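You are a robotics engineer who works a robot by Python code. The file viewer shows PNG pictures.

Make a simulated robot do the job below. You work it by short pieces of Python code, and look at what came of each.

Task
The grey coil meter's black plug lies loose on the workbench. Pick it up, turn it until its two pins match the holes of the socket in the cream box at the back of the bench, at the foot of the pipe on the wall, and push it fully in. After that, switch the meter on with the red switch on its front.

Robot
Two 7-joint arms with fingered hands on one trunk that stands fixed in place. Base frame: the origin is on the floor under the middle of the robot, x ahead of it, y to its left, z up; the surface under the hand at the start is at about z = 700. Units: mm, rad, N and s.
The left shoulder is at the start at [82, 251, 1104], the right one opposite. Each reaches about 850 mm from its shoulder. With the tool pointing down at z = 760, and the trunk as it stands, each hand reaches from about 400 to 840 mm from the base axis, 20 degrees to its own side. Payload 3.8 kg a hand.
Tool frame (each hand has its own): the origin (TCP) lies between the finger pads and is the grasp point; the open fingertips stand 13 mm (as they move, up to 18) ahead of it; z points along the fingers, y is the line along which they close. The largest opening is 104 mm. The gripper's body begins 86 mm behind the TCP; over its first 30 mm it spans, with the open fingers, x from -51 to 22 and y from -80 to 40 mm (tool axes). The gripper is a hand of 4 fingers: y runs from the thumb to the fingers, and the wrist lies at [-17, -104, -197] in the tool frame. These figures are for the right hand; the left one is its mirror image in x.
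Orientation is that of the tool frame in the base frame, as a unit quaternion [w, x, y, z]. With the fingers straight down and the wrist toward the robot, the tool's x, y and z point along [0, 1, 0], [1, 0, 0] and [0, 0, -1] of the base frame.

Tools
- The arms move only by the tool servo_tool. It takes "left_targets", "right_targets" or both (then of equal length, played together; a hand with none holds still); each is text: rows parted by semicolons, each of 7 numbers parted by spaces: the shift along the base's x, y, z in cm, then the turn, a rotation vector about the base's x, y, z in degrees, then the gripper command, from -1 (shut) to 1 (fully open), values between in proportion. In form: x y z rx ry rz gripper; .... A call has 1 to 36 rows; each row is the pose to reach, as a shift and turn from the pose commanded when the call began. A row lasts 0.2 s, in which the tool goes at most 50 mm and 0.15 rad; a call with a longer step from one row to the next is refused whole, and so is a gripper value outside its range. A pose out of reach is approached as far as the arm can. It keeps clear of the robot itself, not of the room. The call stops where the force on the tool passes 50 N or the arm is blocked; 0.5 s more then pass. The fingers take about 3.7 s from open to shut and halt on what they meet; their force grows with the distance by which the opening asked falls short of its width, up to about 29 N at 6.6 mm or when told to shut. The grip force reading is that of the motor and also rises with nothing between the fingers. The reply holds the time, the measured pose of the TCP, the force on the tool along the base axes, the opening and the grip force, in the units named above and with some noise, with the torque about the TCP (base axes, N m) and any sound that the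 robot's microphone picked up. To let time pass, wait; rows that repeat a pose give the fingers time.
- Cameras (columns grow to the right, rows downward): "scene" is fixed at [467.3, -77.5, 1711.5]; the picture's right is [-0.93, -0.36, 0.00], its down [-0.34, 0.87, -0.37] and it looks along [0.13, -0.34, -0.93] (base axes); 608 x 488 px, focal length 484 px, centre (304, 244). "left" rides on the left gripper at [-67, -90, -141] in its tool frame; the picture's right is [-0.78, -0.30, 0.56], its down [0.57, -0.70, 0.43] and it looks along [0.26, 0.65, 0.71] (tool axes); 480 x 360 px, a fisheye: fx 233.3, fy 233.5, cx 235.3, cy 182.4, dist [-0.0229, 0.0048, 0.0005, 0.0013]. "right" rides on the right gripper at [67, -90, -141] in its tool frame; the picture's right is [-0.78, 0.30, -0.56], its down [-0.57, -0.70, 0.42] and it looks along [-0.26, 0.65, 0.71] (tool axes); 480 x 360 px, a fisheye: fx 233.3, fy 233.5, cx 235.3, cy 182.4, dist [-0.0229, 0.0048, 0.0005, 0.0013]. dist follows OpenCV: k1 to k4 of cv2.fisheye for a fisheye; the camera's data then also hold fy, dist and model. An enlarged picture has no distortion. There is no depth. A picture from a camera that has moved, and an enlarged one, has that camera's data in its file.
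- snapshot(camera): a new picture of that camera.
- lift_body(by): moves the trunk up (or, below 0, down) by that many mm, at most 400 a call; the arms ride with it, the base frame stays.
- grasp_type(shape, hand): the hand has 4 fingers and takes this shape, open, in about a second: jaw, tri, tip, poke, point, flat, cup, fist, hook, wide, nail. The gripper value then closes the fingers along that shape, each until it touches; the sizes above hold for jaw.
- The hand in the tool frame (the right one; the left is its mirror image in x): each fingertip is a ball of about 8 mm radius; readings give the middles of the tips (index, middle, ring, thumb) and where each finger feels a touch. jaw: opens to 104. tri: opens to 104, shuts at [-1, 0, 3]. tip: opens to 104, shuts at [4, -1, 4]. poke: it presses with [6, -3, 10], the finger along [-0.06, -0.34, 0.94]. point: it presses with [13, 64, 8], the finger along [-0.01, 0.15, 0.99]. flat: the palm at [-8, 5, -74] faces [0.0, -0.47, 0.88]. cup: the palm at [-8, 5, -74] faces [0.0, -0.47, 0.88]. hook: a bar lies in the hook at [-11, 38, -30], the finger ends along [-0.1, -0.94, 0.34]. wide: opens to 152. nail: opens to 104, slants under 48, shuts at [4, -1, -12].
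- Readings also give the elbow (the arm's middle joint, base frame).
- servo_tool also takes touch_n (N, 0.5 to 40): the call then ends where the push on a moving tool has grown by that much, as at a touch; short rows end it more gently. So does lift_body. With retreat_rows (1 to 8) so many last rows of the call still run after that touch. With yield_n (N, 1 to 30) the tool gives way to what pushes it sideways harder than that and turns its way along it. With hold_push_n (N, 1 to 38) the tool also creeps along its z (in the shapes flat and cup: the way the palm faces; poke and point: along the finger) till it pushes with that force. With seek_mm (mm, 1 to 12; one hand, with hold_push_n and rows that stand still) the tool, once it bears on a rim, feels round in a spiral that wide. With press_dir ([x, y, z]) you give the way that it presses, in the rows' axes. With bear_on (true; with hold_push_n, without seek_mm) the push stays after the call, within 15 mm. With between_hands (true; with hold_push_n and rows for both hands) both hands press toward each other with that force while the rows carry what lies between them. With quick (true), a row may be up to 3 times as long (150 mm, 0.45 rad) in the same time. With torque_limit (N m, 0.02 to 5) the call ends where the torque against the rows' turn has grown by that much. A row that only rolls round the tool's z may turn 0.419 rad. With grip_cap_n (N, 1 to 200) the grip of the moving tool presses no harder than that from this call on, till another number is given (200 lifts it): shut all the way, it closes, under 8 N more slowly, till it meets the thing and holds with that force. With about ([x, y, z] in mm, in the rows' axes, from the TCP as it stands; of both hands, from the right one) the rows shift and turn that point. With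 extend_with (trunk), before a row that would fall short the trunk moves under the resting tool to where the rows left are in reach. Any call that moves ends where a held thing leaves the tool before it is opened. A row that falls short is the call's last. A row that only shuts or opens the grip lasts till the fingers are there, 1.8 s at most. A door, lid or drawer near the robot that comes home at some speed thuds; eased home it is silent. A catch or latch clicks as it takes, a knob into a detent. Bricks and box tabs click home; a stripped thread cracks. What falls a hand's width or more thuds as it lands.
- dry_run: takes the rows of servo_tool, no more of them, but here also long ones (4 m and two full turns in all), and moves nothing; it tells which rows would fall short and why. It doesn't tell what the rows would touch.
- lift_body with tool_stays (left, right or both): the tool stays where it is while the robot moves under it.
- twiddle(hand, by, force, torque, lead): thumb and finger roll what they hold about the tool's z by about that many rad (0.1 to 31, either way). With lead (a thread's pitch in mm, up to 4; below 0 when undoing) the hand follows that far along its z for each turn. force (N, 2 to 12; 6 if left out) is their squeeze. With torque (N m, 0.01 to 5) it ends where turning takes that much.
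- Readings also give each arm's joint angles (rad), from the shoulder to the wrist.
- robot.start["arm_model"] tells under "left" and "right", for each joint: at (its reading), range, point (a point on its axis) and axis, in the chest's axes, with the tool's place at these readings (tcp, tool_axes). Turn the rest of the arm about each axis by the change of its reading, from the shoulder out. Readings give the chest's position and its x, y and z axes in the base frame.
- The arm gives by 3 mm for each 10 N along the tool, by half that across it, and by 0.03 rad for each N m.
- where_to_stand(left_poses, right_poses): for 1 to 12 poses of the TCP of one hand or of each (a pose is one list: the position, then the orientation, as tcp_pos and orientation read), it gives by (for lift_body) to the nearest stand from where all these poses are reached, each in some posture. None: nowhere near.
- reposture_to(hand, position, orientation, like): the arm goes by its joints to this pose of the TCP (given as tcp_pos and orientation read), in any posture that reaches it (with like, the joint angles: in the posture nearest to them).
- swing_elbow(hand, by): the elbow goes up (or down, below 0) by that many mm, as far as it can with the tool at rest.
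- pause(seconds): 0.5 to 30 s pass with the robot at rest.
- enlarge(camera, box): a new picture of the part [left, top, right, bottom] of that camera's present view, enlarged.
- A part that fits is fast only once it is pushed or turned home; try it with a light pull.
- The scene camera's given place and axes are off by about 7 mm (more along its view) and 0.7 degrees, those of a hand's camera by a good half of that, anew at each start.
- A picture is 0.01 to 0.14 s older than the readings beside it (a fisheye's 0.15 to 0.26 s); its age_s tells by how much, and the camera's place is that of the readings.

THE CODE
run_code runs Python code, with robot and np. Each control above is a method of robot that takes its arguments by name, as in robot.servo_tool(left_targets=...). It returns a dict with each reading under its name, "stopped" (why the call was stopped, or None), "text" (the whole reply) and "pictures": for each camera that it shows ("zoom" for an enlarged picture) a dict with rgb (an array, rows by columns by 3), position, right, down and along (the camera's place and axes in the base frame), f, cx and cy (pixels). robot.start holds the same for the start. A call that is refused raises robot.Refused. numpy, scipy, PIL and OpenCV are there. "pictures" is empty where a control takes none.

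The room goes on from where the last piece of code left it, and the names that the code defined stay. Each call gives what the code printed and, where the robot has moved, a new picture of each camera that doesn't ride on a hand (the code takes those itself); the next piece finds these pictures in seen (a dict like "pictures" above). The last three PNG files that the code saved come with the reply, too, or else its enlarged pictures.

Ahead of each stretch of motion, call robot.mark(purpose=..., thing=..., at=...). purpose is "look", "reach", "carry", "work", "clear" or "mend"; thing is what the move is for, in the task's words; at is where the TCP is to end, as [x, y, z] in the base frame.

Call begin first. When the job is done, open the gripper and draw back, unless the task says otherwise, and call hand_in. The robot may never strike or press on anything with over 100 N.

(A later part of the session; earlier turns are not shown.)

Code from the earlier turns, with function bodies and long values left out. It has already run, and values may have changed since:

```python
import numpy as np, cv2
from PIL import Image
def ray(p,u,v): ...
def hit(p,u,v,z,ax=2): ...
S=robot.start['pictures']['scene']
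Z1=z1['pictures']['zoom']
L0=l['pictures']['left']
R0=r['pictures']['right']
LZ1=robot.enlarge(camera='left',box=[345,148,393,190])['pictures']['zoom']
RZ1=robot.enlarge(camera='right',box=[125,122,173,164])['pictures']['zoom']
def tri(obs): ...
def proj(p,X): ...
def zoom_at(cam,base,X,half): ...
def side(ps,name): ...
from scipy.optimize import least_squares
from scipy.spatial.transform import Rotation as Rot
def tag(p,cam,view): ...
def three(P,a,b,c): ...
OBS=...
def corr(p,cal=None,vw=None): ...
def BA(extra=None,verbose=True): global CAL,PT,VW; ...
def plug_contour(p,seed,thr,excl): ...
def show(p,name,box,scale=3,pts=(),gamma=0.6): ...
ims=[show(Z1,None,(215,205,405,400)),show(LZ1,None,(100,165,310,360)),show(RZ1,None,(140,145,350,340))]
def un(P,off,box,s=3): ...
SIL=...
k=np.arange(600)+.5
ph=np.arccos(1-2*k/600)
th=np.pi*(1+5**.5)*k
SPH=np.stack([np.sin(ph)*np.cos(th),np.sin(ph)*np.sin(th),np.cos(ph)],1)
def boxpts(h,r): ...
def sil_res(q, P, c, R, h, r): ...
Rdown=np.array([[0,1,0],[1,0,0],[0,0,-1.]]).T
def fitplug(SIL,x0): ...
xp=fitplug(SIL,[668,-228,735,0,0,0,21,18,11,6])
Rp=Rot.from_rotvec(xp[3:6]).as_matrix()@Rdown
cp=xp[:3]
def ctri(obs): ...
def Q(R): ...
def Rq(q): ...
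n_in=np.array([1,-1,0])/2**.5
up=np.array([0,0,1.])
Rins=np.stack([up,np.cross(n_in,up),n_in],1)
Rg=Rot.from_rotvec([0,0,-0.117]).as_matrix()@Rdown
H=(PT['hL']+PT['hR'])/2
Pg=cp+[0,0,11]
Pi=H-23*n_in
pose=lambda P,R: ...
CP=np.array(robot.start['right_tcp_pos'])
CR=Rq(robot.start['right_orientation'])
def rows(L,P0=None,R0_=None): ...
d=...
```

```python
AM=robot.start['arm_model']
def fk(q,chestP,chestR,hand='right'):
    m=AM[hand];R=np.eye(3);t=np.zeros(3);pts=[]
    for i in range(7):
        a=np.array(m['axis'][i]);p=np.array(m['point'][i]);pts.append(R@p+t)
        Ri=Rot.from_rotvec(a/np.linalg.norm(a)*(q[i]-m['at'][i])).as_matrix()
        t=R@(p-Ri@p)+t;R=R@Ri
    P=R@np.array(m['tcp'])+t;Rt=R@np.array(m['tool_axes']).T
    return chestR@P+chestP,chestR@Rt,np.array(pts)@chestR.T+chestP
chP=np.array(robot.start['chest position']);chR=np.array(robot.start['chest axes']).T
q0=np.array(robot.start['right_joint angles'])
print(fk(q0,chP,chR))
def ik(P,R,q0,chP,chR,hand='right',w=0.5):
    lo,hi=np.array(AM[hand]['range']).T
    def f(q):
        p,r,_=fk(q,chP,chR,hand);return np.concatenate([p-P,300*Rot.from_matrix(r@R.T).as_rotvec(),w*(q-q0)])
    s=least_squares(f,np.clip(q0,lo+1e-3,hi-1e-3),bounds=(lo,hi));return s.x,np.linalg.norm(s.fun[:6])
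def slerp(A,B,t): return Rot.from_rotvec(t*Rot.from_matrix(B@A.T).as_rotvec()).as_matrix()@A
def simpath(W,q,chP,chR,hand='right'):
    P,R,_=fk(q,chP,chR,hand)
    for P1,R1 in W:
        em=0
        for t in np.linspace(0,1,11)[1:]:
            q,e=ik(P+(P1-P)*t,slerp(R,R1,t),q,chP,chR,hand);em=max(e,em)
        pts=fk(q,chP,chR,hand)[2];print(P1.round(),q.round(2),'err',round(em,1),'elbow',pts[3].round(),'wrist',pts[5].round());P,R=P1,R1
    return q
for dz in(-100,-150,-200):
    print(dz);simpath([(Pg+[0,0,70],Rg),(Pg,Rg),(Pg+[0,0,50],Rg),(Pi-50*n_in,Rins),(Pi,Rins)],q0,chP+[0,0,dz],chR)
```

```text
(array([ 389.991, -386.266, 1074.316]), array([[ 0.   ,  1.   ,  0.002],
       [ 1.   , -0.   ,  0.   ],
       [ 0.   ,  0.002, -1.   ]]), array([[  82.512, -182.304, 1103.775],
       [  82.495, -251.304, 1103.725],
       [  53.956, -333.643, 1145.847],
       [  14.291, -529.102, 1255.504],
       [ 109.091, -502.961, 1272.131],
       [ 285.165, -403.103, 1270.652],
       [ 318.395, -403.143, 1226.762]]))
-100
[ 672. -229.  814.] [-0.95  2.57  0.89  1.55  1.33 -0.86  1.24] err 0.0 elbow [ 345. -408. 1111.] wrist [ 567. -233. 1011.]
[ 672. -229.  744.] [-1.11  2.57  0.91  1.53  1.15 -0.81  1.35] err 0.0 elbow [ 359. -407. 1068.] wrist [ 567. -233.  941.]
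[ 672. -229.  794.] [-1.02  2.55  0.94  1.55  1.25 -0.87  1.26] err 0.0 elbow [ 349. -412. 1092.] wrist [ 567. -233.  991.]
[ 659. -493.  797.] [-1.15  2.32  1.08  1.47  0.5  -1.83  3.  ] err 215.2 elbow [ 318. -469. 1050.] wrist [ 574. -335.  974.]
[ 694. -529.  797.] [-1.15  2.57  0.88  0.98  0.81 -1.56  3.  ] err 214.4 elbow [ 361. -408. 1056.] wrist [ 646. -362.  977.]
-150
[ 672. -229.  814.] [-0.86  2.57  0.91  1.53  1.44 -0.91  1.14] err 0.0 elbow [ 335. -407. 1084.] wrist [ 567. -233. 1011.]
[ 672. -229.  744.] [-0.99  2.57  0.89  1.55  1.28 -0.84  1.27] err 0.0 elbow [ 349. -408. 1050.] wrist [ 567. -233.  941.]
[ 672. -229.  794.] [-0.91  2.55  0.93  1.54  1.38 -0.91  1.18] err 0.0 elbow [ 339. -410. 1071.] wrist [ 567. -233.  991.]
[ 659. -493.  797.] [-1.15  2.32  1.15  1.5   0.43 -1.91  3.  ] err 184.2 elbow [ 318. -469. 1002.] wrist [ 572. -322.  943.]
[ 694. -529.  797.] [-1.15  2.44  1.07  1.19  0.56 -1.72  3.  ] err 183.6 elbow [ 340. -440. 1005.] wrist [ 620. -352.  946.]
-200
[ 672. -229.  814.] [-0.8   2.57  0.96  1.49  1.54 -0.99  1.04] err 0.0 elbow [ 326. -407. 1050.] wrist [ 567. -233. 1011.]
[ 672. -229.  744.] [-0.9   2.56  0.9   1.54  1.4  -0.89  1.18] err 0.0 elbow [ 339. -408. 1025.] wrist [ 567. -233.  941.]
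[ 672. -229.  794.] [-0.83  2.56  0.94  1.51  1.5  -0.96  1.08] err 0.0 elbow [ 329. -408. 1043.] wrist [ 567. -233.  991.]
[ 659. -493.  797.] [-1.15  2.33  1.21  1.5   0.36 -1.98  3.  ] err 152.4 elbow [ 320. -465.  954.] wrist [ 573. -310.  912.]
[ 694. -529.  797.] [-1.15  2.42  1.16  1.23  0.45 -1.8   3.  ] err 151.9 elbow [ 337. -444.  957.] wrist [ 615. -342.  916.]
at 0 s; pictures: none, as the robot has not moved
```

```python
rng=np.random.default_rng(0)
def allsol(P,R,chP,chR,hand='right',n=25):
    lo,hi=np.array(AM[hand]['range']).T;out=[]
    for i in range(n):
        q,e=ik(P,R,rng.uniform(lo,hi),chP,chR,hand,w=0.2)
        if e<1: out.append((min((q-lo).min(),(hi-q).min()),q,fk(q,chP,chR,hand)[2]))
    out.sort(key=lambda a:-a[0]);return out
for dz in (-200,):
  for tilt in (0,15,30):
    R=Rins@Rot.from_rotvec([0,-np.radians(tilt),0]).as_matrix()
    print(dz,tilt,R[:,2])
    for m,q,pts in allsol(Pi,R,chP+[0,0,dz],chR)[:8]: print('  ',round(m,2),q.round(2),pts[3].round(),pts[5].round())
for tilt in (0,10,20,30):
    Ry=Rot.from_rotvec([0,-np.radians(tilt),0]).as_matrix()
    print(tilt,robot.where_to_stand(right_poses=[pose(Pg,Rg@Ry),pose(Pi+10*n_in,Rins@Ry),pose(Pi-50*n_in,Rins@Ry)])['text'])
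    print(robot.dry_run(right_targets=rows([(Pg+[0,0,70],Rg@Ry,1),(Pg,Rg@Ry,1),(Pg+[0,0,50],Rg@Ry,1),(Pi-50*n_in,Rins@Ry,1),(Pi+5*n_in,Rins@Ry,1)]))['text'])
```

```text
-200 0 [ 0.707 -0.707  0.   ]
   0.51 [ 1.    0.11  0.04  1.07  1.7   1.35 -0.34] [ 339. -288.  710.] [ 629. -316.  780.]
   0.37 [ 1.06  0.38 -0.48  1.07  2.18  1.63 -0.24] [ 336. -359.  734.] [ 629. -316.  780.]
   0.16 [ 1.88 -0.25  2.38  1.07  2.12 -0.98 -2.43] [ 400. -192.  928.] [ 629. -316.  780.]
   0.14 [ 1.1  -0.19  0.61  1.07 -2.02 -1.02  2.86] [ 354. -208.  732.] [ 629. -316.  780.]
   0.14 [ 1.9  -0.23  2.43  1.07 -1.07  1.    0.73] [ 400. -197.  932.] [ 629. -316.  780.]
   0.08 [ 1.16 -0.26  0.79  1.07 -2.21 -0.94  2.92] [ 359. -190.  748.] [ 629. -316.  780.]
   0.05 [ 1.1   0.44 -0.61  1.07 -0.85 -1.69  2.95] [ 337. -372.  744.] [ 629. -316.  780.]
   0.04 [ 1.71 -0.36  1.98  1.07 -0.56  0.82  0.52] [ 393. -163.  883.] [ 629. -316.  780.]
-200 15 [ 0.683 -0.683 -0.259]
   0.45 [ 1.07  0.2  -0.11  1.12 -1.1  -1.56  2.53] [ 349. -313.  730.] [ 630. -317.  831.]
   0.45 [ 1.07  0.04  0.16  1.12  1.79  1.4  -0.67] [ 354. -270.  728.] [ 630. -317.  831.]
   0.26 [ 1.93  0.57 -2.23  1.12 -2.42  1.75  0.31] [ 365. -405.  939.] [ 630. -317.  831.]
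   0.22 [ 1.16 -0.18  0.57  1.12  1.4   1.14 -0.68] [ 364. -210.  749.] [ 630. -317.  831.]
   0.19 [ 1.81  0.62 -1.98  1.12 -2.61  1.82  0.21] [ 361. -417.  913.] [ 630. -317.  831.]
   0.18 [ 1.79  0.63 -1.94  1.12 -2.65  1.83  0.2 ] [ 360. -419.  908.] [ 630. -317.  831.]
   0.12 [ 1.3   0.58 -0.95  1.12 -0.32 -1.86  2.88] [ 347. -407.  799.] [ 630. -317.  831.]
   0.0 [ 2.05 -0.18  2.57  1.12 -1.01  0.93  0.43] [ 395. -209.  980.] [ 630. -317.  831.]
-200 30 [ 0.612 -0.612 -0.5  ]
   0.44 [ 1.19  0.08  0.14  1.06 -1.18 -1.57  2.24] [ 371. -281.  761.] [ 642. -328.  880.]
   0.4 [ 1.18  0.12  0.06  1.06 -1.1  -1.61  2.26] [ 370. -293.  760.] [ 642. -328.  880.]
   0.37 [ 1.18  0.16  0.    1.06 -1.05 -1.64  2.28] [ 369. -301.  761.] [ 642. -328.  880.]
   0.34 [ 1.23 -0.07  0.41  1.06 -1.44 -1.41  2.2 ] [ 377. -242.  770.] [ 642. -328.  880.]
   0.3 [ 1.19  0.23 -0.13  1.06 -0.92 -1.7   2.32] [ 366. -320.  764.] [ 642. -328.  880.]
   0.29 [ 1.25 -0.11  0.5   1.06 -1.52 -1.36  2.2 ] [ 379. -231.  775.] [ 642. -328.  880.]
   0.27 [ 1.26 -0.13  0.54  1.06  1.58  1.33 -0.95] [ 380. -225.  778.] [ 641. -329.  880.]
   0.26 [ 1.27 -0.14  0.57  1.06 -1.59 -1.32  2.2 ] [ 381. -222.  780.] [ 642. -328.  880.]
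0 by: -200.0
right hand would fall short: row 4, 5 (row 4: joint 7 at its end (1 is at the shoulder); short by 30.0 mm and 0.279 rad; the last pose is in reach with the trunk moved by -100.0 mm; with extend_with the robot looks for a place from which the rows are in reach)
right fingertips at the last pose, as now bent (base frame): [[657.0, -578.0, 808.0], [657.0, -579.0, 785.0], [655.0, -575.0, 761.0], [740.0, -492.0, 795.0]]
10 by: -200.0
right hand would fall short: row 4, 5 (row 4: joint 7 at its end (1 is at the shoulder); short by 7.0 mm and 0.07 rad; the last pose is in reach with the trunk moved by -100.0 mm; with extend_with the robot looks for a place from which the rows are in reach)
right fingertips at the last pose, as now bent (base frame): [[659.0, -579.0, 807.0], [656.0, -578.0, 784.0], [651.0, -571.0, 761.0], [740.0, -492.0, 795.0]]
20 by: -200.0
every row is in reach
right fingertips at the last pose, as now bent (base frame): [[660.0, -580.0, 806.0], [654.0, -576.0, 784.0], [647.0, -567.0, 763.0], [740.0, -492.0, 795.0]]
30 by: -200.0
every row is in reach
right fingertips at the last pose, as now bent (base frame): [[661.0, -582.0, 805.0], [653.0, -575.0, 784.0], [643.0, -563.0, 765.0], [740.0, -492.0, 795.0]]
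at 0 s; pictures: scene
```

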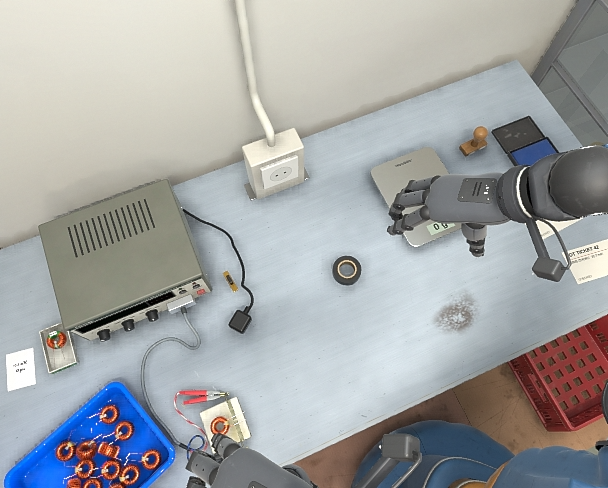

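```python
robot.mark(purpose='reach',thing='black plug',at=[float(a) for a in Pg])
r=robot.lift_body(by=-100);print(r['stopped'])
r=robot.grasp_type(shape='tri',hand='right');print(r['text'])
CP=np.array(r['right_tcp_pos']);CR=Rq(r['right_orientation'])
chP=np.array(r['chest position']);chR=np.array(r['chest axes']).T
for tilt in (0,10,15,20,25):
    Ry=Rot.from_rotvec([0,-np.radians(tilt),0]).as_matrix()
    print(tilt,robot.dry_run(right_targets=rows([(Pg+[0,0,70],Rg@Ry,1),(Pg,Rg@Ry,1),(Pg+[0,0,50],Rg@Ry,1),(Pi-50*n_in,Rins@Ry,1),(Pi+15*n_in,Rins@Ry,1)]))['text'])
    for m,q,pts in allsol(Pi,Rins@Ry,chP,chR,n=20):
        if q[5]<0 and q[6]>0: print('  ',round(m,2),q.round(2),pts[3].round(),pts[5].round())
```

```text
None
t: 2.7
left_tcp_pos: [496.5, -21.8, 1040.2]
left_orientation: [-0.001, 0.707, 0.707, -0.003]
left_wrist_force: [-0.1, -0.5, -1.2]
left_torque: [-0.02, -0.01, 0.01]
left_opening: 103.9
left_gripper_force: 0.1
left_shape: jaw
left_fingertips: [[-11.7, 59.1, 3.1], [10.6, 59.6, 3.9], [35.2, 59.5, 0.0], [0.7, -59.6, 1.4]]
left_joint angles: [2.154, 0.124, -1.119, 1.777, 1.295, -2.019, 1.513]
left_elbow: [426.5, 263.2, 1110.6]
right_tcp_pos: [395.8, -385.3, 975.3]
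right_orientation: [-0.002, 0.707, 0.707, -0.001]
right_wrist_force: [0.1, 0.5, 0.3]
right_torque: [0.03, 0.0, -0.01]
right_opening: 103.8
right_gripper_force: 0.0
right_shape: tri
right_fingertips: [[12.5, 58.8, 3.1], [-11.1, 59.7, 4.2], [-30.3, -8.5, -48.5], [-0.6, -59.7, 0.9]]
right_joint angles: [1.154, 2.093, -0.368, 2.402, 1.862, -1.138, 0.609]
right_elbow: [23.3, -535.8, 1119.1]
trunk travel left (down, up): [-157.0, 599.0]
chest position: [107.6, 0.0, 1008.8]
chest axes: [[0.9609, -0.0002, -0.2768], [0.0, 1.0, -0.0006], [0.2768, 0.0006, 0.9609]]
0 every row is in reach
right fingertips at the last pose, as now bent (base frame): [[663.0, -583.0, 808.0], [662.0, -585.0, 785.0], [673.0, -499.0, 766.0], [746.0, -498.0, 796.0]]
   0.01 [ 0.9   0.22 -0.14  1.12 -1.29 -1.46  2.99] [ 330. -317.  763.] [ 629. -316.  780.]
   0.0 [ 0.91  0.26 -0.21  1.12 -1.23 -1.5   3.  ] [ 330. -327.  766.] [ 629. -316.  780.]
10 every row is in reach
right fingertips at the last pose, as now bent (base frame): [[664.0, -585.0, 807.0], [661.0, -583.0, 784.0], [670.0, -496.0, 775.0], [746.0, -498.0, 795.0]]
   0.3 [ 0.93 -0.03  0.26  1.2  -1.51 -1.25  2.7 ] [ 341. -251.  764.] [ 629. -316.  814.]
   0.3 [ 0.93 -0.02  0.25  1.2  -1.5  -1.26  2.7 ] [ 341. -252.  764.] [ 629. -316.  814.]
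   0.3 [ 0.93  0.    0.22  1.2  -1.47 -1.28  2.71] [ 340. -258.  763.] [ 629. -316.  814.]
   0.26 [ 0.98 -0.14  0.46  1.2  -1.7  -1.12  2.71] [ 349. -218.  774.] [ 629. -316.  814.]
   0.15 [ 0.96  0.37 -0.37  1.2  -0.92 -1.65  2.85] [ 334. -358.  782.] [ 629. -316.  814.]
   0.11 [ 1.09 -0.29  0.76  1.2  -2.01 -0.93  2.77] [ 364. -178.  800.] [ 629. -316.  814.]
   0.0 [ 1.07  0.53 -0.72  1.2  -0.61 -1.8   3.  ] [ 341. -399.  815.] [ 629. -316.  814.]
15 every row is in reach
right fingertips at the last pose, as now bent (base frame): [[665.0, -585.0, 807.0], [660.0, -583.0, 784.0], [669.0, -495.0, 779.0], [746.0, -498.0, 795.0]]
   0.4 [ 0.95 -0.    0.23  1.23 -1.41 -1.32  2.59] [ 345. -257.  767.] [ 630. -317.  831.]
   0.39 [ 0.93  0.09  0.08  1.23 -1.27 -1.42  2.62] [ 341. -284.  765.] [ 630. -317.  831.]
   0.33 [ 0.97 -0.07  0.34  1.23 -1.51 -1.24  2.58] [ 349. -237.  771.] [ 630. -317.  831.]
   0.25 [ 1.   -0.15  0.47  1.23 -1.64 -1.14  2.58] [ 354. -215.  779.] [ 630. -317.  831.]
   0.2 [ 1.03 -0.2   0.56  1.23 -1.72 -1.08  2.59] [ 358. -202.  786.] [ 630. -317.  831.]
   0.0 [ 1.15  0.6  -0.85  1.23 -0.41 -1.86  3.  ] [ 347. -414.  836.] [ 630. -317.  831.]
20 every row is in reach
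right fingertips at the last pose, as now bent (base frame): [[665.0, -586.0, 806.0], [660.0, -582.0, 784.0], [668.0, -494.0, 784.0], [746.0, -498.0, 795.0]]
   0.45 [ 0.96  0.05  0.16  1.24 -1.28 -1.41  2.5 ] [ 348. -271.  771.] [ 633. -320.  848.]
   0.35 [ 0.97  0.31 -0.23  1.24 -0.91 -1.66  2.63] [ 342. -342.  783.] [ 633. -320.  848.]
   0.25 [ 1.02  0.43 -0.44  1.24 -0.71 -1.76  2.73] [ 343. -374.  800.] [ 633. -320.  848.]
   0.23 [ 1.03  0.45 -0.47  1.24 -0.68 -1.77  2.74] [ 343. -378.  803.] [ 633. -320.  848.]
25 every row is in reach
right fingertips at the last pose, as now bent (base frame): [[666.0, -587.0, 805.0], [659.0, -581.0, 784.0], [668.0, -493.0, 789.0], [745.0, -498.0, 795.0]]
   0.23 [ 1.04  0.41 -0.4   1.25 -0.68 -1.78  2.63] [ 348. -371.  803.] [ 637. -324.  864.]
   0.07 [ 1.2  -0.33  0.85  1.25 -1.85 -0.99  2.39] [ 383. -169.  830.] [ 637. -324.  864.]
   0.0 [ 1.31  0.68 -1.07  1.25 -0.06 -1.92  3.  ] [ 359. -433.  877.] [ 637. -324.  864.]
   0.0 [ 1.31  0.68 -1.07  1.25 -0.06 -1.92  3.  ] [ 359. -433.  877.] [ 637. -324.  864.]
at 3 s; pictures: scene
```

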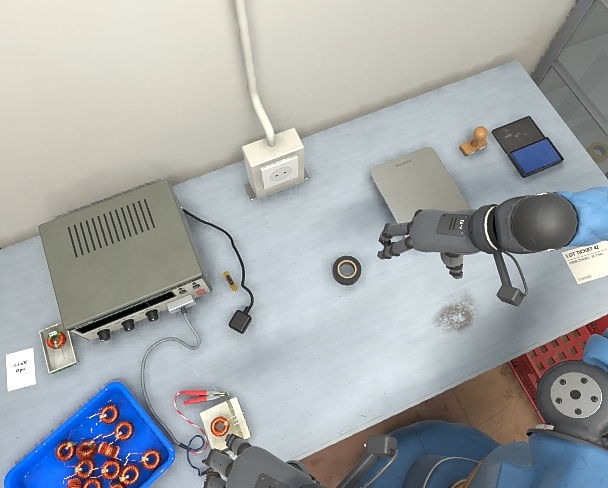

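```python
G=1.0
def ease(t): return t*t*(3-2*t)
def brief(r):
    print('t',r['t'],'stopped',r['stopped'])
    for k in r:
        if k.startswith('right_') or 'sound' in k or (k not in robot.start and not k.startswith('left')) or k=='chest position': print('  ',k,r[k])
def play(L,**kw):
    global CP,CR,G,last
    r=robot.servo_tool(right_targets=rows(L),**kw);last=r
    if r['stopped'] is None and 'hold_push_n' not in kw and 'yield_n' not in kw: CP,CR=np.array(L[-1][0],float),L[-1][1]
    else: CP,CR=np.array(r['right_tcp_pos']),Rq(r['right_orientation'])
    G=L[-1][2];brief(r);return r
def line(P,R=None,g=None,n=6):
    R=CR if R is None else R;g=G if g is None else g
    return [(CP+(np.array(P)-CP)*ease(t),slerp(CR,R,ease(t)),G+(g-G)*t) for t in np.linspace(0,1,n+1)[1:]]
Ry=Rot.from_rotvec([0,-np.radians(20),0]).as_matrix()
Rgr=Rg@Ry
Pgr=cp+[0,0,1.5]-Rgr@np.array([-1,0,9.])
print(Pgr)
robot.mark(purpose='reach',thing='black plug',at=[float(a) for a in Pgr])
r=play(line(Pgr+[0,0,50],Rgr,0.2,n=14))
print(r['pictures'].keys())
R1=tag(robot.snapshot(camera='right')['pictures']['right'],'right','r1')
L1=tag(robot.snapshot(camera='left')['pictures']['left'],'left','l1')
Image.fromarray(R1['rgb']).resize((960,720),Image.LANCZOS).save('r.png');Image.fromarray(L1['rgb']).resize((960,720),Image.LANCZOS).save('l.png')
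```

```text
[ 672.791 -224.959  742.969]
t 6.6 stopped None
   right_tcp_pos [670.2, -224.0, 790.7]
   right_orientation [0.116, 0.734, 0.656, -0.129]
   right_wrist_force [1.0, 0.5, -0.1]
   right_torque [0.02, 0.02, -0.01]
   right_opening 62.0
   right_gripper_force 0.1
   right_shape tri
   right_fingertips [[9.5, 39.6, 4.5], [-11.5, 39.7, 4.0], [-30.4, -6.7, -53.4], [-0.4, -40.1, 3.3]]
   right_joint angles [-1.141, 2.55, 1.299, 1.702, 0.941, -1.452, 1.201]
   right_elbow [404.3, -406.0, 1037.0]
   right joints allow a turn about the tool's z of [0.0, -1.396]
   chest position [108.8, 0.9, 1009.9]
dict_keys([])
at 7 s; pictures: scene, r.png, l.png
```

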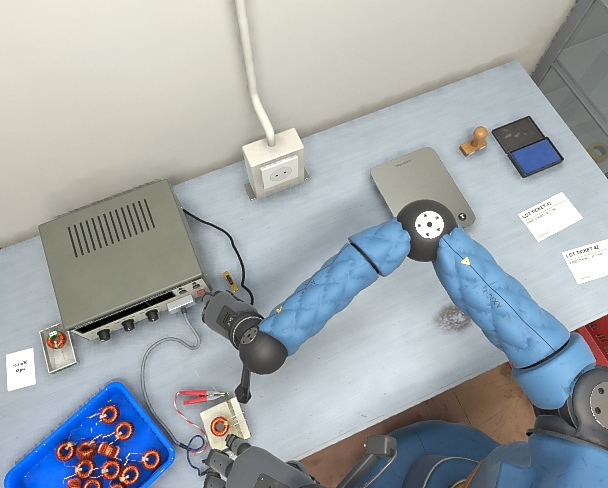

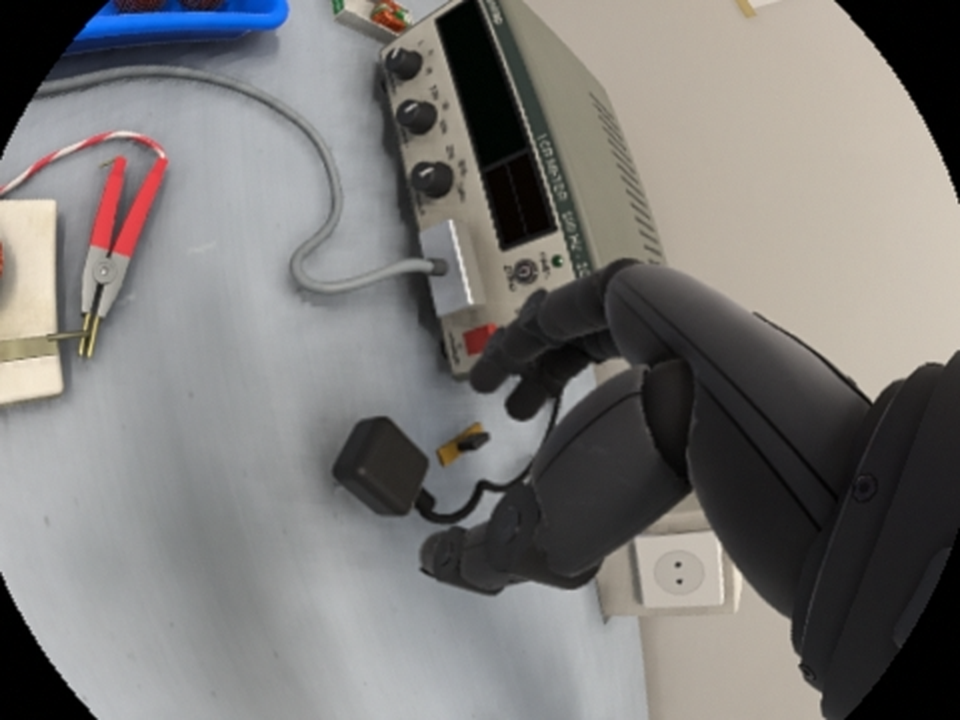

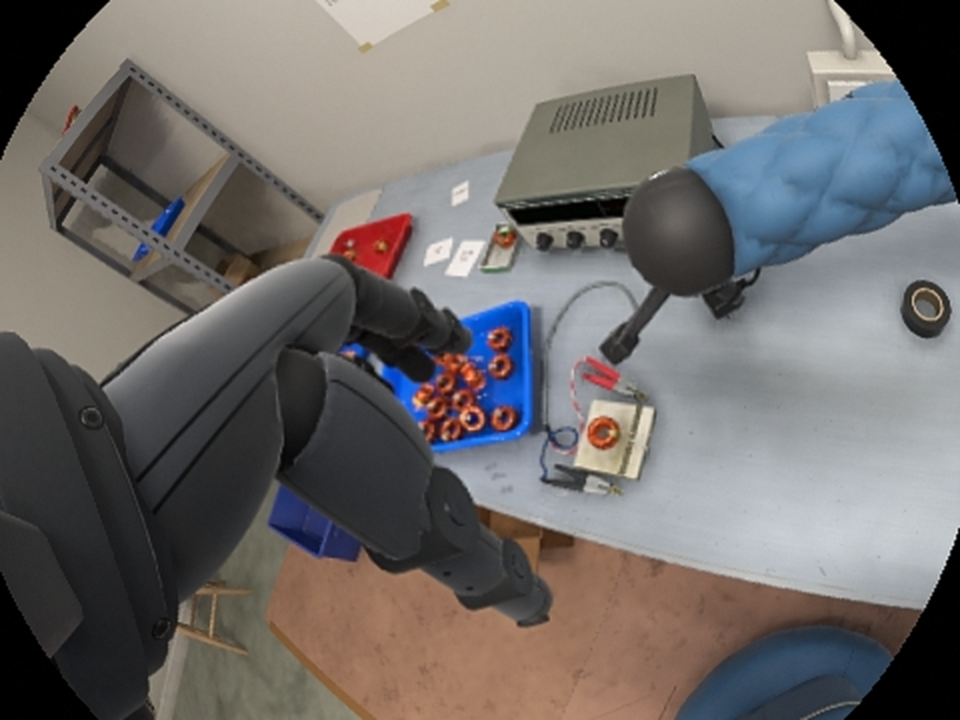

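```python
def zat(base,X,half):
    u,v=proj(corr(base),np.array(X,float))[0];Hh,W=base['rgb'].shape[:2]
    box=[max(0,int(round(u-half))),max(0,int(round(v-half))),min(W,int(round(u+half))),min(Hh,int(round(v+half)))]
    return tag(robot.enlarge(camera=base['cam'],box=box)['pictures']['zoom'],base['cam'],base['view'])
A1=[zat(R1,cp,38),zat(R1,H,26),zat(R1,PT['rivet'],30)];side(A1,'a.png')
B1=[zat(R1,PT['O'],25),zat(R1,[769,-253,745],25),zat(R1,PT['yL'],25)];side(B1,'b.png')
C1=[zat(L1,PT['rivet'],30),zat(L1,(PT['vLB']+PT['vRF'])/2,32),zat(L1,PT['tape'],17)];side(C1,'c.png')
Rin=Rins@Ry
print(robot.dry_run(right_targets=rows([(Pgr,Rgr,0),(Pgr+[0,0,50],Rgr,0),(Pi-50*n_in,Rin,0),(Pi+15*n_in,Rin,0)]))['text'])
L=[(Pgr,Rgr,0),(Pgr+[0,0,40],Rgr,0)]+[(Pgr+[0,0,40]+(Pi-50*n_in-Pgr-[0,0,40])*t,slerp(Rgr,Rin,t),0) for t in np.linspace(0,1,25)[1:]]
print(robot.dry_run(right_targets=rows(L))['text'])
for m,q,pts in allsol(Pgr,Rgr,chP,chR,n=40):
    if q[5]<0: print('  ',round(m,2),q.round(2),pts[3].round(),pts[5].round())
```

```text
right hand would fall short: row 1, 3, 4 (row 1: joint 1, 2 at its end (1 is at the shoulder); short by 30.0 mm and 0.0 rad; another posture of the arm reaches the last pose; with extend_with the robot looks for a place from which the rows are in reach)
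right fingertips at the last pose, as now bent (base frame): [[680.0, -572.0, 804.0], [675.0, -567.0, 784.0], [664.0, -492.0, 786.0], [733.0, -514.0, 795.0]]
right hand would fall short: row 1, 19, 20, 21, 22, 23, 24, 25, 26 (row 1: joint 1, 2 at its end (1 is at the shoulder); short by 30.0 mm and 0.0 rad; another posture of the arm reaches the last pose; with extend_with the robot looks for a place from which the rows are in reach)
right fingertips at the last pose, as now bent (base frame): [[634.0, -526.0, 804.0], [629.0, -521.0, 784.0], [618.0, -446.0, 786.0], [687.0, -468.0, 795.0]]
   0.62 [ 1.92  0.56 -1.89  1.64  0.88 -1.39  1.24] [ 410. -398. 1014.] [ 575. -162.  933.]
   0.39 [ 2.12  0.47 -2.17  1.64  1.03 -1.22  1.36] [ 413. -376. 1065.] [ 575. -162.  933.]
   0.27 [ 0.93 -0.02 -0.26  1.64 -0.36 -1.73  0.1 ] [ 341. -238.  764.] [ 575. -162.  933.]
   0.26 [ 0.94  0.02 -0.3   1.64 -0.31 -1.75  0.14] [ 344. -250.  766.] [ 575. -162.  933.]
   0.15 [ 0.9  -0.25 -0.02  1.64 -0.6  -1.62 -0.13] [ 328. -171.  765.] [ 575. -162.  933.]
   0.14 [ 0.9  -0.26 -0.01  1.64 -0.61 -1.61 -0.14] [ 327. -169.  766.] [ 575. -162.  933.]
   0.13 [ 0.9  -0.27  0.    1.64 -0.62 -1.6  -0.15] [ 327. -164.  767.] [ 575. -162.  933.]
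   0.0 [ 0.91 -0.4   0.13  1.64 -0.74 -1.52 -0.26] [ 321. -129.  778.] [ 575. -162.  933.]
at 7 s; pictures: scene, a.png, b.png, c.png
```

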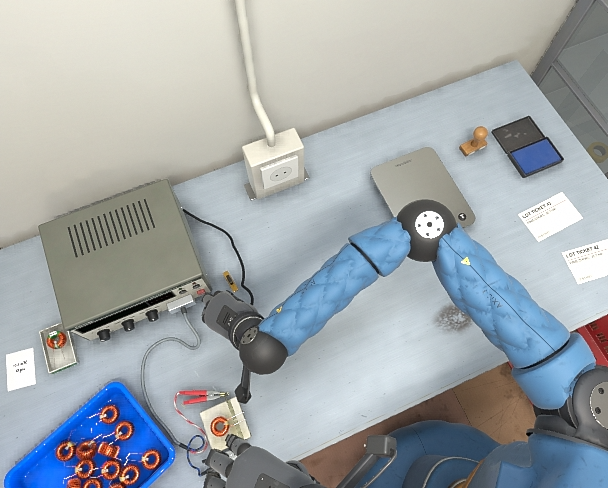

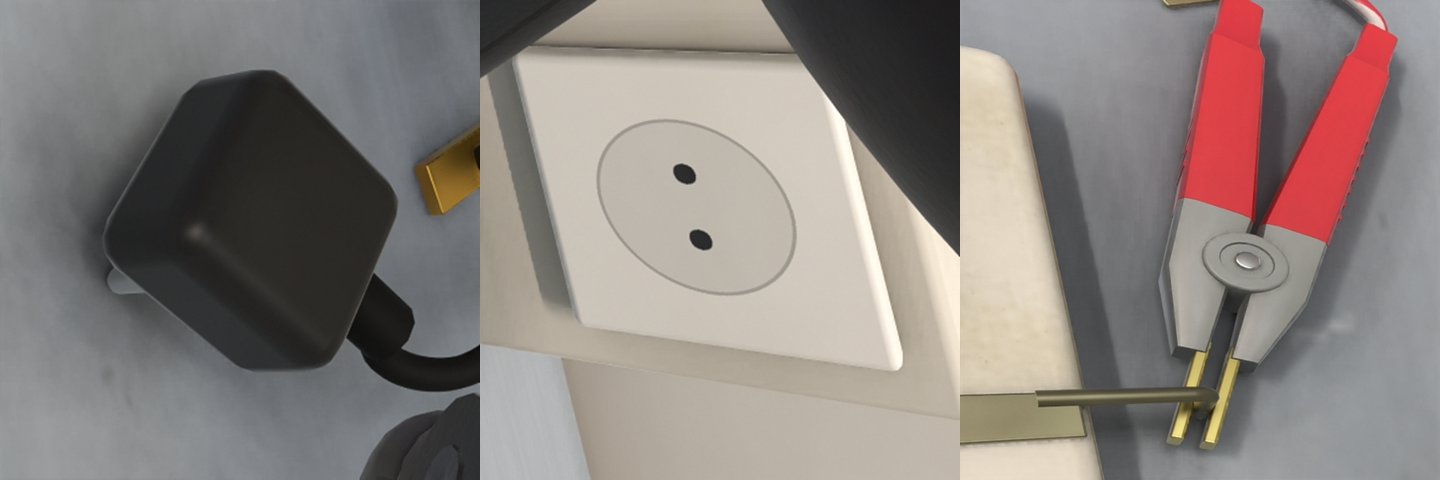

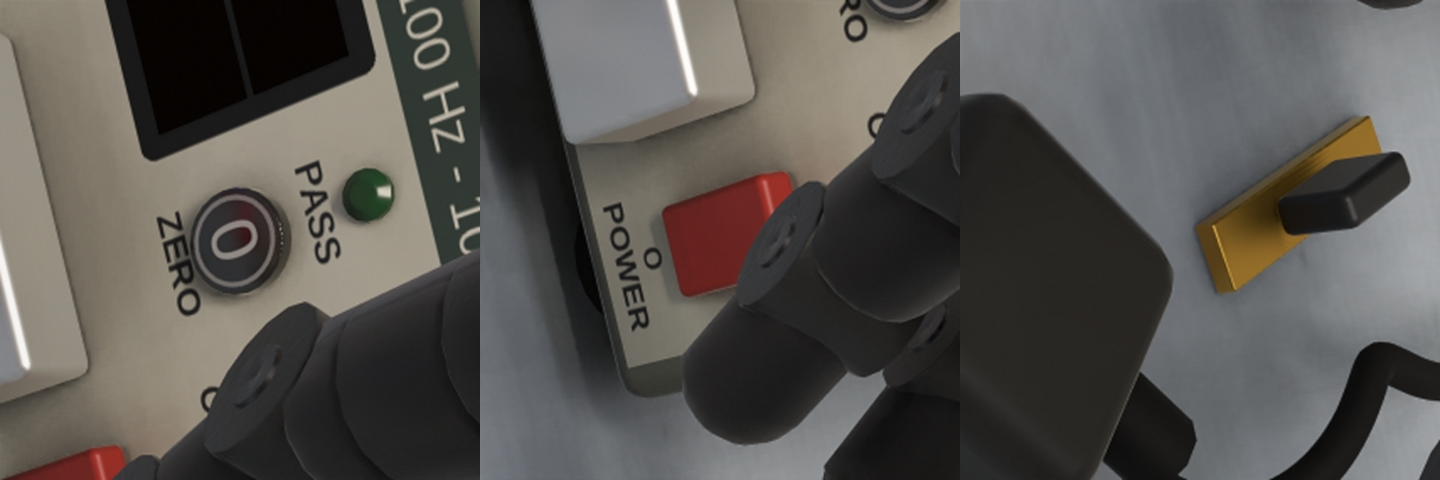

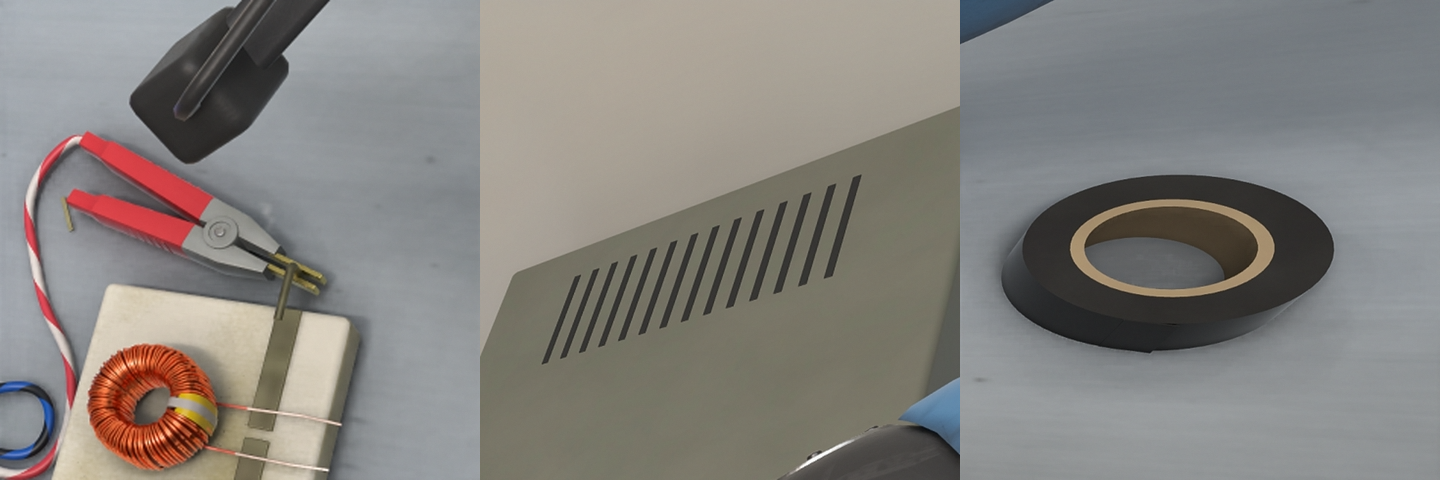

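```python
def add(n,P,u,v): i=int(u//480);OBS.setdefault(n,[]).append((P[i],u-480*i,v))
add('hL',A1,684.5,174);add('hR',A1,701,239.5);add('rivet',A1,1247,261)
add('O',B1,234,241);add('gled',B1,367,195);add('yL',B1,1211,225);add('yR',B1,1235,289)
add('rivet',C1,221,232);add('w1',C1,341,424);add('w2',C1,328,469);add('vLB',C1,577,276);add('vLF',C1,545,362);add('vRB',C1,857,176);add('vRF',C1,829,276);add('tape',C1,1171,247)
BA()
SIL.append((A1[0],np.array([(268,70),(295,83),(340,132),(388,183),(398,210),(385,248),(335,355),(310,369),(260,370),(235,363),(170,313),(108,258),(103,238),(112,212),(150,148),(186,90),(205,78)],float)))
xp=fitplug(SIL,xp);Rp=Rot.from_rotvec(xp[3:6]).as_matrix()@Rdown;cp=xp[:3];print(xp,Rp.T)
H=(PT['hL']+PT['hR'])/2
qn=np.array(last['right_joint angles'])
qB=np.array([1.92,0.56,-1.89,1.64,0.88,-1.39,1.24])
for Pa,Pb in [([620,-225,920],[640,-225,900]),([520,-300,930],[640,-225,880]),([450,-380,930],[650,-225,860])]:
    qa=qn.copy()
    for t in np.linspace(0,1,8): qa,e=ik(CP+(np.array(Pa)-CP)*t,Rgr,qa,chP,chR)
    qb,e2=ik(np.array(Pb),Rgr,qB,chP,chR)
    print(Pa,qa,e,qb,e2)
    for t in np.linspace(0,1,9):
        P,R,pts=fk(qa+(qb-qa)*t,chP,chR);print('   ',P.round(),R[:,2].round(2),pts[3].round(),pts[5].round())
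```

```text
gled [ 793.555 -233.465  805.602] [0.387 0.469 0.216 0.179]
rled [ 773.821 -253.149  805.762] [0.244 0.122 0.066]
screw [ 778.751 -293.012  741.389] [0.042 0.035 0.016]
C [ 772.905 -251.914  784.551] [0.175 0.136 0.078]
O [ 792.133 -232.108  785.264] [0.273 0.362 0.201 0.034]
I [ 772.712 -255.354  764.97 ] [0.189 0.199 0.145]
hL [ 718.262 -537.744  796.783] [0.083 0.07  0.02 ]
hR [ 704.789 -550.935  796.884] [0.06  0.108 0.072]
flR [ 668.033 -606.204  705.881] [0.125 0.076]
rivet [669.263 -77.167 716.371] [0.596 0.366 0.116 0.148 0.156]
w1 [595.563 -73.56  719.82 ] [0.172 0.143 0.107 0.132]
w2 [586.113 -63.529 720.28 ] [0.205 0.147 0.094 0.072]
vLB [1050.585 -261.989  828.751] [0.327 0.222 0.218 0.251]
vLF [1000.804 -212.78   829.035] [0.612 0.088 0.069 0.204]
vRB [ 939.94  -372.728  828.713] [0.349 0.132 0.064 0.273]
vRF [ 890.207 -323.183  828.77 ] [0.245 0.172 0.137 0.153]
tape [ 508.612 -419.157  721.064] [0.39  0.114 0.424 0.228]
yL [ 719.332 -286.788  705.224] [0.356 0.307 0.091 0.097]
yR [ 712.068 -295.263  706.196] [0.152 0.88  0.254]
pin [ 664.316 -226.932  703.517] [0.262 0.253]
scene [-2.877  0.219  0.355] [ 0.008 -0.287 -0.238] sd [3.113 2.982 2.631] [0.178 0.185 0.144]
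left [ 0.122 -0.639 -3.267] [ 0.451 -0.068  0.113] sd [1.734 1.772 2.268] [0.14  0.132 0.157]
right [-1.517  0.208  0.798] [-0.008 -0.183 -0.129] sd [1.818 1.732 2.017] [0.113 0.119 0.145]
l0 [-0.048 -0.071  0.021] [ 0.01  -0.03  -0.045]
l1 [ 0.05   0.06  -0.043] [0.01  0.025 0.054]
r0 [ 0.014 -0.045  0.011] [ 0.033  0.    -0.036]
r1 [-0.038  0.049 -0.005] [-0.033 -0.011  0.027]
sd hL [2.188 1.735 1.914] cost 15.871698440175248
rms 0.26163109451964056
[ 673.459 -228.317  733.358   -0.002   -0.004   -0.119   20.178   18.135   12.206    6.909] [[ 0.118  0.993 -0.002]
 [ 0.993 -0.118  0.004]
 [ 0.004 -0.002 -1.   ]]
[620, -225, 920] [-0.926  2.49   1.438  1.831  1.158 -1.672  1.118] 5.533480354112839e-05 [ 2.185  0.625 -1.743  1.767  1.125 -1.611  1.108] 0.0004473058000382567
    [ 620. -225.  920.] [-0.04 -0.34 -0.94] [ 378. -424. 1097.] [ 522. -162. 1110.]
    [ 606. -405.  983.] [-0.07 -0.43 -0.9 ] [ 294. -485. 1145.] [ 519. -288. 1152.]
    [ 540. -545.  993.] [-0.13 -0.34 -0.93] [ 207. -534. 1135.] [ 481. -417. 1166.]
    [ 484. -611.  935.] [-0.16 -0.13 -0.98] [ 153. -565. 1078.] [ 442. -509. 1129.]
    [ 483. -590.  851.] [-0.16  0.1  -0.98] [ 152. -574. 1003.] [ 442. -535. 1063.]
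    [ 531. -500.  798.] [-0.19  0.24 -0.95] [ 203. -560.  950.] [ 485. -487. 1016.]
    [ 587. -380.  800.] [-0.22  0.2  -0.95] [ 283. -526.  945.] [ 536. -385. 1017.]
    [ 622. -276.  840.] [-0.19 -0.01 -0.98] [ 354. -477.  996.] [ 556. -263. 1053.]
    [ 640. -225.  900.] [-0.04 -0.34 -0.94] [ 386. -417. 1089.] [ 542. -162. 1090.]
[520, -300, 930] [-0.825  2.138  1.463  2.241  1.229 -1.762  1.138] 0.0001328082230120202 [ 2.155  0.629 -1.763  1.783  1.095 -1.59   1.137] 0.0004070055601981358
    [ 520. -300.  930.] [-0.04 -0.34 -0.94] [ 299. -507. 1088.] [ 422. -237. 1120.]
    [ 509. -412.  945.] [-0.1  -0.32 -0.94] [ 227. -541. 1099.] [ 427. -321. 1131.]
    [ 482. -490.  925.] [-0.14 -0.18 -0.97] [ 171. -565. 1067.] [ 417. -404. 1120.]
    [ 472. -513.  874.] [-0.15  0.02 -0.99] [ 150. -574. 1010.] [ 415. -457. 1083.]
    [ 494. -476.  822.] [-0.17  0.19 -0.97] [ 173. -567.  953.] [ 439. -461. 1038.]
    [ 538. -398.  796.] [-0.2   0.26 -0.94] [ 231. -546.  923.] [ 483. -412. 1012.]
    [ 579. -308.  803.] [-0.23  0.19 -0.96] [ 303. -511.  935.] [ 524. -326. 1018.]
    [ 610. -242.  831.] [-0.18 -0.03 -0.98] [ 363. -467.  992.] [ 542. -233. 1043.]
    [ 640. -225.  880.] [-0.04 -0.34 -0.94] [ 388. -418. 1081.] [ 542. -162. 1070.]
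[450, -380, 930] [-0.748  1.76   1.494  2.446  1.257 -1.78   0.944] 0.0002746374398194075 [ 2.12   0.615 -1.784  1.751  1.061 -1.553  1.143] 0.0003451019159852603
    [ 450. -380.  930.] [-0.04 -0.34 -0.94] [ 199. -563. 1046.] [ 352. -317. 1120.]
    [ 446. -435.  914.] [-0.11 -0.22 -0.97] [ 157. -572. 1025.] [ 363. -373. 1112.]
    [ 448. -460.  879.] [-0.13 -0.03 -0.99] [ 139. -574.  982.] [ 374. -420. 1086.]
    [ 468. -444.  836.] [-0.15  0.15 -0.98] [ 153. -566.  934.] [ 399. -439. 1048.]
    [ 505. -392.  804.] [-0.18  0.27 -0.95] [ 198. -549.  899.] [ 441. -419. 1016.]
    [ 545. -318.  792.] [-0.22  0.29 -0.93] [ 261. -522.  893.] [ 488. -361. 1003.]
    [ 580. -249.  798.] [-0.24  0.17 -0.96] [ 327. -489.  923.] [ 523. -282. 1012.]
    [ 611. -212.  817.] [-0.17 -0.05 -0.98] [ 375. -452.  986.] [ 542. -208. 1029.]
    [ 650. -225.  860.] [-0.04 -0.34 -0.94] [ 393. -414. 1071.] [ 552. -162. 1050.]
at 7 s; pictures: none, as the robot has not moved
```

```python
Rg=Rot.from_rotvec([0,0,-0.119]).as_matrix()@Rdown;Rgr=Rg@Ry
Pb=np.array([600,-230,890.])
robot.mark(purpose='mend',thing='arm posture for the black plug',at=[float(a) for a in Pb])
r=play(line([520,-300,900],Rgr,0.2,n=8))
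qb,e=ik(Pb,Rgr,qB,chP,chR);print(qb,e)
try:
    r=robot.reposture_to(hand='right',position=[float(a) for a in Pb],orientation=Q(Rgr),like=[float(a) for a in qb]);last=r;brief(r)
    CP=np.array(r['right_tcp_pos']);CR=Rq(r['right_orientation'])
except robot.Refused as e: print('refused',e)
```

```text
t 8.7 stopped None
   right_tcp_pos [515.1, -297.7, 899.0]
   right_orientation [0.117, 0.736, 0.654, -0.129]
   right_wrist_force [0.5, 0.3, 0.0]
   right_torque [0.01, -0.03, 0.01]
   right_opening 62.0
   right_gripper_force 0.0
   right_shape tri
   right_fingertips [[9.5, 39.6, 4.5], [-11.5, 39.7, 4.0], [-30.4, -6.7, -53.4], [-0.4, -40.1, 3.3]]
   right_joint angles [-0.714, 2.133, 1.241, 2.318, 1.197, -1.658, 1.243]
   right_elbow [288.5, -505.5, 1102.2]
   right joints allow a turn about the tool's z of [1.047, -2.967]
   chest position [108.6, 0.7, 1009.7]
[ 2.196  0.697 -1.749  1.946  1.127 -1.66   1.205] 0.0005924215463407518
t 15.1 stopped None
   right_tcp_pos [599.7, -229.3, 889.6]
   right_orientation [0.113, 0.738, 0.652, -0.132]
   right_wrist_force [0.1, 0.2, -0.5]
   right_torque [-0.02, 0.01, 0.03]
   right_opening 62.0
   right_gripper_force 0.1
   right_shape tri
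   right_fingertips [[9.5, 39.6, 4.5], [-11.5, 39.7, 4.0], [-30.4, -6.7, -53.4], [-0.4, -40.1, 3.3]]
   right_joint angles [-0.555, 2.574, 0.911, 1.967, 1.342, -1.328, 1.333]
   right_elbow [341.6, -402.8, 1175.7]
   chest position [109.0, 0.1, 1009.1]
at 15 s; pictures: scene
```

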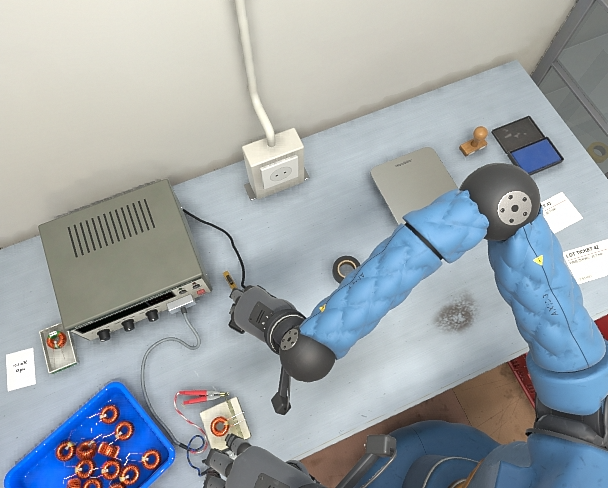

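```python
print(last['text'][-900:])
qn=np.array(last['right_joint angles'])
def sweep(qa,qb,n=13):
    Ps=np.array([fk(qa+(qb-qa)*t,chP,chR)[0] for t in np.linspace(0,1,n)])
    a,b=Ps[0],Ps[-1];d=b-a;tt=np.clip((Ps-a)@d/max(d@d,1e-6),0,1)
    dev=np.linalg.norm(Ps-(a+tt[:,None]*d),axis=1).max();dev2=np.linalg.norm(Ps-(a+np.linspace(0,1,n)[:,None]*d),axis=1).max()
    return round(dev),round(dev2),round(min(a[2],b[2])-Ps[:,2].min()),round(np.linalg.norm(np.diff(Ps,axis=0),axis=1).sum())
def family(P,R,qs,els):
    lo,hi=np.array(AM['right']['range']).T;out=[];q=qs.copy()
    for ez in els:
        def f(q):
            p,r,pts=fk(q,chP,chR);return np.concatenate([p-P,300*Rot.from_matrix(r@R.T).as_rotvec(),[0.05*(pts[3][2]-ez)]])
        s=least_squares(f,np.clip(q,lo+1e-3,hi-1e-3),bounds=(lo,hi));q=s.x
        if np.linalg.norm(s.fun[:6])<1: out.append(q)
    return out
for Pa in ([600,-230,890],[520,-300,890],[470,-370,880],[440,-400,870]):
    qa=qn.copy()
    for t in np.linspace(0,1,6): qa,e=ik(CP+(np.array(Pa)-CP)*t,Rgr,qa,chP,chR)
    print('from',Pa,qa.round(2),fk(qa,chP,chR)[2][3].round())
    for Pb in ([620,-230,820],[520,-300,820],[470,-370,820]):
        for qb in family(np.array(Pb),Rgr,qB,[1120,1020,920]):
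            print('    ',Pb,qb.round(2),fk(qb,chP,chR)[2][3].round(),sweep(qa,qb))
```

```text
1, 0.1]
left_torque: [-0.02, 0.01, -0.01]
left_opening: 103.9
left_gripper_force: 0.0
left_shape: jaw
left_fingertips: [[-11.7, 59.1, 3.1], [10.6, 59.6, 3.9], [35.2, 59.5, 0.0], [0.7, -59.6, 1.4]]
left_joint angles: [2.155, 0.122, -1.117, 1.777, 1.295, -2.023, 1.513]
left_elbow: [427.0, 265.9, 1110.7]
right_tcp_pos: [599.7, -229.3, 889.6]
right_orientation: [0.113, 0.738, 0.652, -0.132]
right_wrist_force: [0.1, 0.2, -0.5]
right_torque: [-0.02, 0.01, 0.03]
right_opening: 62.0
right_gripper_force: 0.1
right_shape: tri
right_fingertips: [[9.5, 39.6, 4.5], [-11.5, 39.7, 4.0], [-30.4, -6.7, -53.4], [-0.4, -40.1, 3.3]]
right_joint angles: [-0.555, 2.574, 0.911, 1.967, 1.342, -1.328, 1.333]
right_elbow: [341.6, -402.8, 1175.7]
trunk travel left (down, up): [-157.0, 599.0]
chest position: [109.0, 0.1, 1009.1]
chest axes: [[0.9605, -0.0003, -0.2783], [0.0, 1.0, -0.0009], [0.2783, 0.0009, 0.9605]]
from [600, -230, 890] [-0.6   2.56  0.95  1.95  1.32 -1.35  1.32] [ 349. -407. 1170.]
     [620, -230, 820] [ 2.33  0.57 -2.17  1.9   1.14 -1.34  1.38] [ 380. -406. 1120.] (356, 358, 78, 896)
     [620, -230, 820] [ 1.92  0.69 -1.64  1.9   0.91 -1.66  1.19] [ 388. -434. 1020.] (379, 381, 68, 899)
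     [620, -230, 820] [ 1.5   0.62 -1.1   1.9   0.61 -1.91  0.92] [ 387. -417.  920.] (390, 393, 67, 928)
     [520, -300, 820] [ 2.51  0.9  -2.3   2.32  1.04 -1.41  1.45] [ 306. -489. 1120.] (274, 319, 43, 770)
     [520, -300, 820] [ 1.96  1.03 -1.66  2.32  0.91 -1.71  1.25] [ 310. -514. 1020.] (279, 322, 30, 738)
     [520, -300, 820] [ 1.37  0.95 -0.99  2.32  0.72 -1.97  1.  ] [ 313. -500.  920.] (270, 310, 25, 714)
     [470, -370, 820] [ 2.78  1.22 -2.57  2.48  0.95 -1.41  1.26] [ 216. -549. 1088.] (237, 322, 32, 759)
     [470, -370, 820] [ 2.12  1.36 -1.82  2.48  0.9  -1.6   1.12] [ 215. -561. 1020.] (229, 305, 12, 696)
     [470, -370, 820] [ 0.97  1.22 -0.56  2.48  0.77 -1.86  0.88] [ 221. -548.  920.] (173, 233, 1, 549)
from [520, -300, 890] [-0.43  2.25  0.87  2.29  1.25 -1.43  1.31] [ 279. -488. 1156.]
     [620, -230, 820] [ 2.33  0.57 -2.17  1.9   1.14 -1.34  1.38] [ 380. -406. 1120.] (184, 209, 63, 600)
     [620, -230, 820] [ 1.92  0.69 -1.64  1.9   0.91 -1.66  1.19] [ 388. -434. 1020.] (209, 241, 56, 595)
     [620, -230, 820] [ 1.5   0.62 -1.1   1.9   0.61 -1.91  0.92] [ 387. -417.  920.] (232, 267, 56, 639)
     [520, -300, 820] [ 2.51  0.9  -2.3   2.32  1.04 -1.41  1.45] [ 306. -489. 1120.] (174, 174, 34, 477)
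     [520, -300, 820] [ 1.96  1.03 -1.66  2.32  0.91 -1.71  1.25] [ 310. -514. 1020.] (192, 192, 25, 448)
     [520, -300, 820] [ 1.37  0.95 -0.99  2.32  0.72 -1.97  1.  ] [ 313. -500.  920.] (200, 200, 19, 458)
     [470, -370, 820] [ 2.78  1.22 -2.57  2.48  0.95 -1.41  1.26] [ 216. -549. 1088.] (131, 173, 23, 433)
     [470, -370, 820] [ 2.12  1.36 -1.82  2.48  0.9  -1.6   1.12] [ 215. -561. 1020.] (139, 175, 9, 393)
     [470, -370, 820] [ 0.97  1.22 -0.56  2.48  0.77 -1.86  0.88] [ 221. -548.  920.] (116, 143, 0, 331)
from [470, -370, 880] [-0.29  1.88  0.77  2.45  1.15 -1.53  1.11] [ 203. -552. 1089.]
     [620, -230, 820] [ 2.33  0.57 -2.17  1.9   1.14 -1.34  1.38] [ 380. -406. 1120.] (92, 103, 55, 447)
     [620, -230, 820] [ 1.92  0.69 -1.64  1.9   0.91 -1.66  1.19] [ 388. -434. 1020.] (102, 134, 52, 406)
     [620, -230, 820] [ 1.5   0.62 -1.1   1.9   0.61 -1.91  0.92] [ 387. -417.  920.] (123, 169, 52, 446)
     [520, -300, 820] [ 2.51  0.9  -2.3   2.32  1.04 -1.41  1.45] [ 306. -489. 1120.] (64, 81, 29, 316)
     [520, -300, 820] [ 1.96  1.03 -1.66  2.32  0.91 -1.71  1.25] [ 310. -514. 1020.] (76, 93, 22, 258)
     [520, -300, 820] [ 1.37  0.95 -0.99  2.32  0.72 -1.97  1.  ] [ 313. -500.  920.] (91, 115, 19, 282)
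     [470, -370, 820] [ 2.78  1.22 -2.57  2.48  0.95 -1.41  1.26] [ 216. -549. 1088.] (58, 59, 17, 227)
     [470, -370, 820] [ 2.12  1.36 -1.82  2.48  0.9  -1.6   1.12] [ 215. -561. 1020.] (71, 71, 6, 176)
     [470, -370, 820] [ 0.97  1.22 -0.56  2.48  0.77 -1.86  0.88] [ 221. -548.  920.] (74, 75, 0, 175)
from [440, -400, 870] [-0.45  1.64  0.97  2.51  1.08 -1.64  0.94] [ 164. -572. 1024.]
     [620, -230, 820] [ 2.33  0.57 -2.17  1.9   1.14 -1.34  1.38] [ 380. -406. 1120.] (111, 129, 51, 452)
     [620, -230, 820] [ 1.92  0.69 -1.64  1.9   0.91 -1.66  1.19] [ 388. -434. 1020.] (84, 99, 53, 377)
     [620, -230, 820] [ 1.5   0.62 -1.1   1.9   0.61 -1.91  0.92] [ 387. -417.  920.] (104, 141, 59, 411)
     [520, -300, 820] [ 2.51  0.9  -2.3   2.32  1.04 -1.41  1.45] [ 306. -489. 1120.] (81, 105, 25, 310)
     [520, -300, 820] [ 1.96  1.03 -1.66  2.32  0.91 -1.71  1.25] [ 310. -514. 1020.] (49, 55, 21, 214)
     [520, -300, 820] [ 1.37  0.95 -0.99  2.32  0.72 -1.97  1.  ] [ 313. -500.  920.] (62, 85, 21, 238)
     [470, -370, 820] [ 2.78  1.22 -2.57  2.48  0.95 -1.41  1.26] [ 216. -549. 1088.] (58, 71, 12, 188)
     [470, -370, 820] [ 2.12  1.36 -1.82  2.48  0.9  -1.6   1.12] [ 215. -561. 1020.] (25, 25, 3, 102)
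     [470, -370, 820] [ 0.97  1.22 -0.56  2.48  0.77 -1.86  0.88] [ 221. -548.  920.] (44, 49, 1, 128)
at 15 s; pictures: none, as the robot has not moved
```

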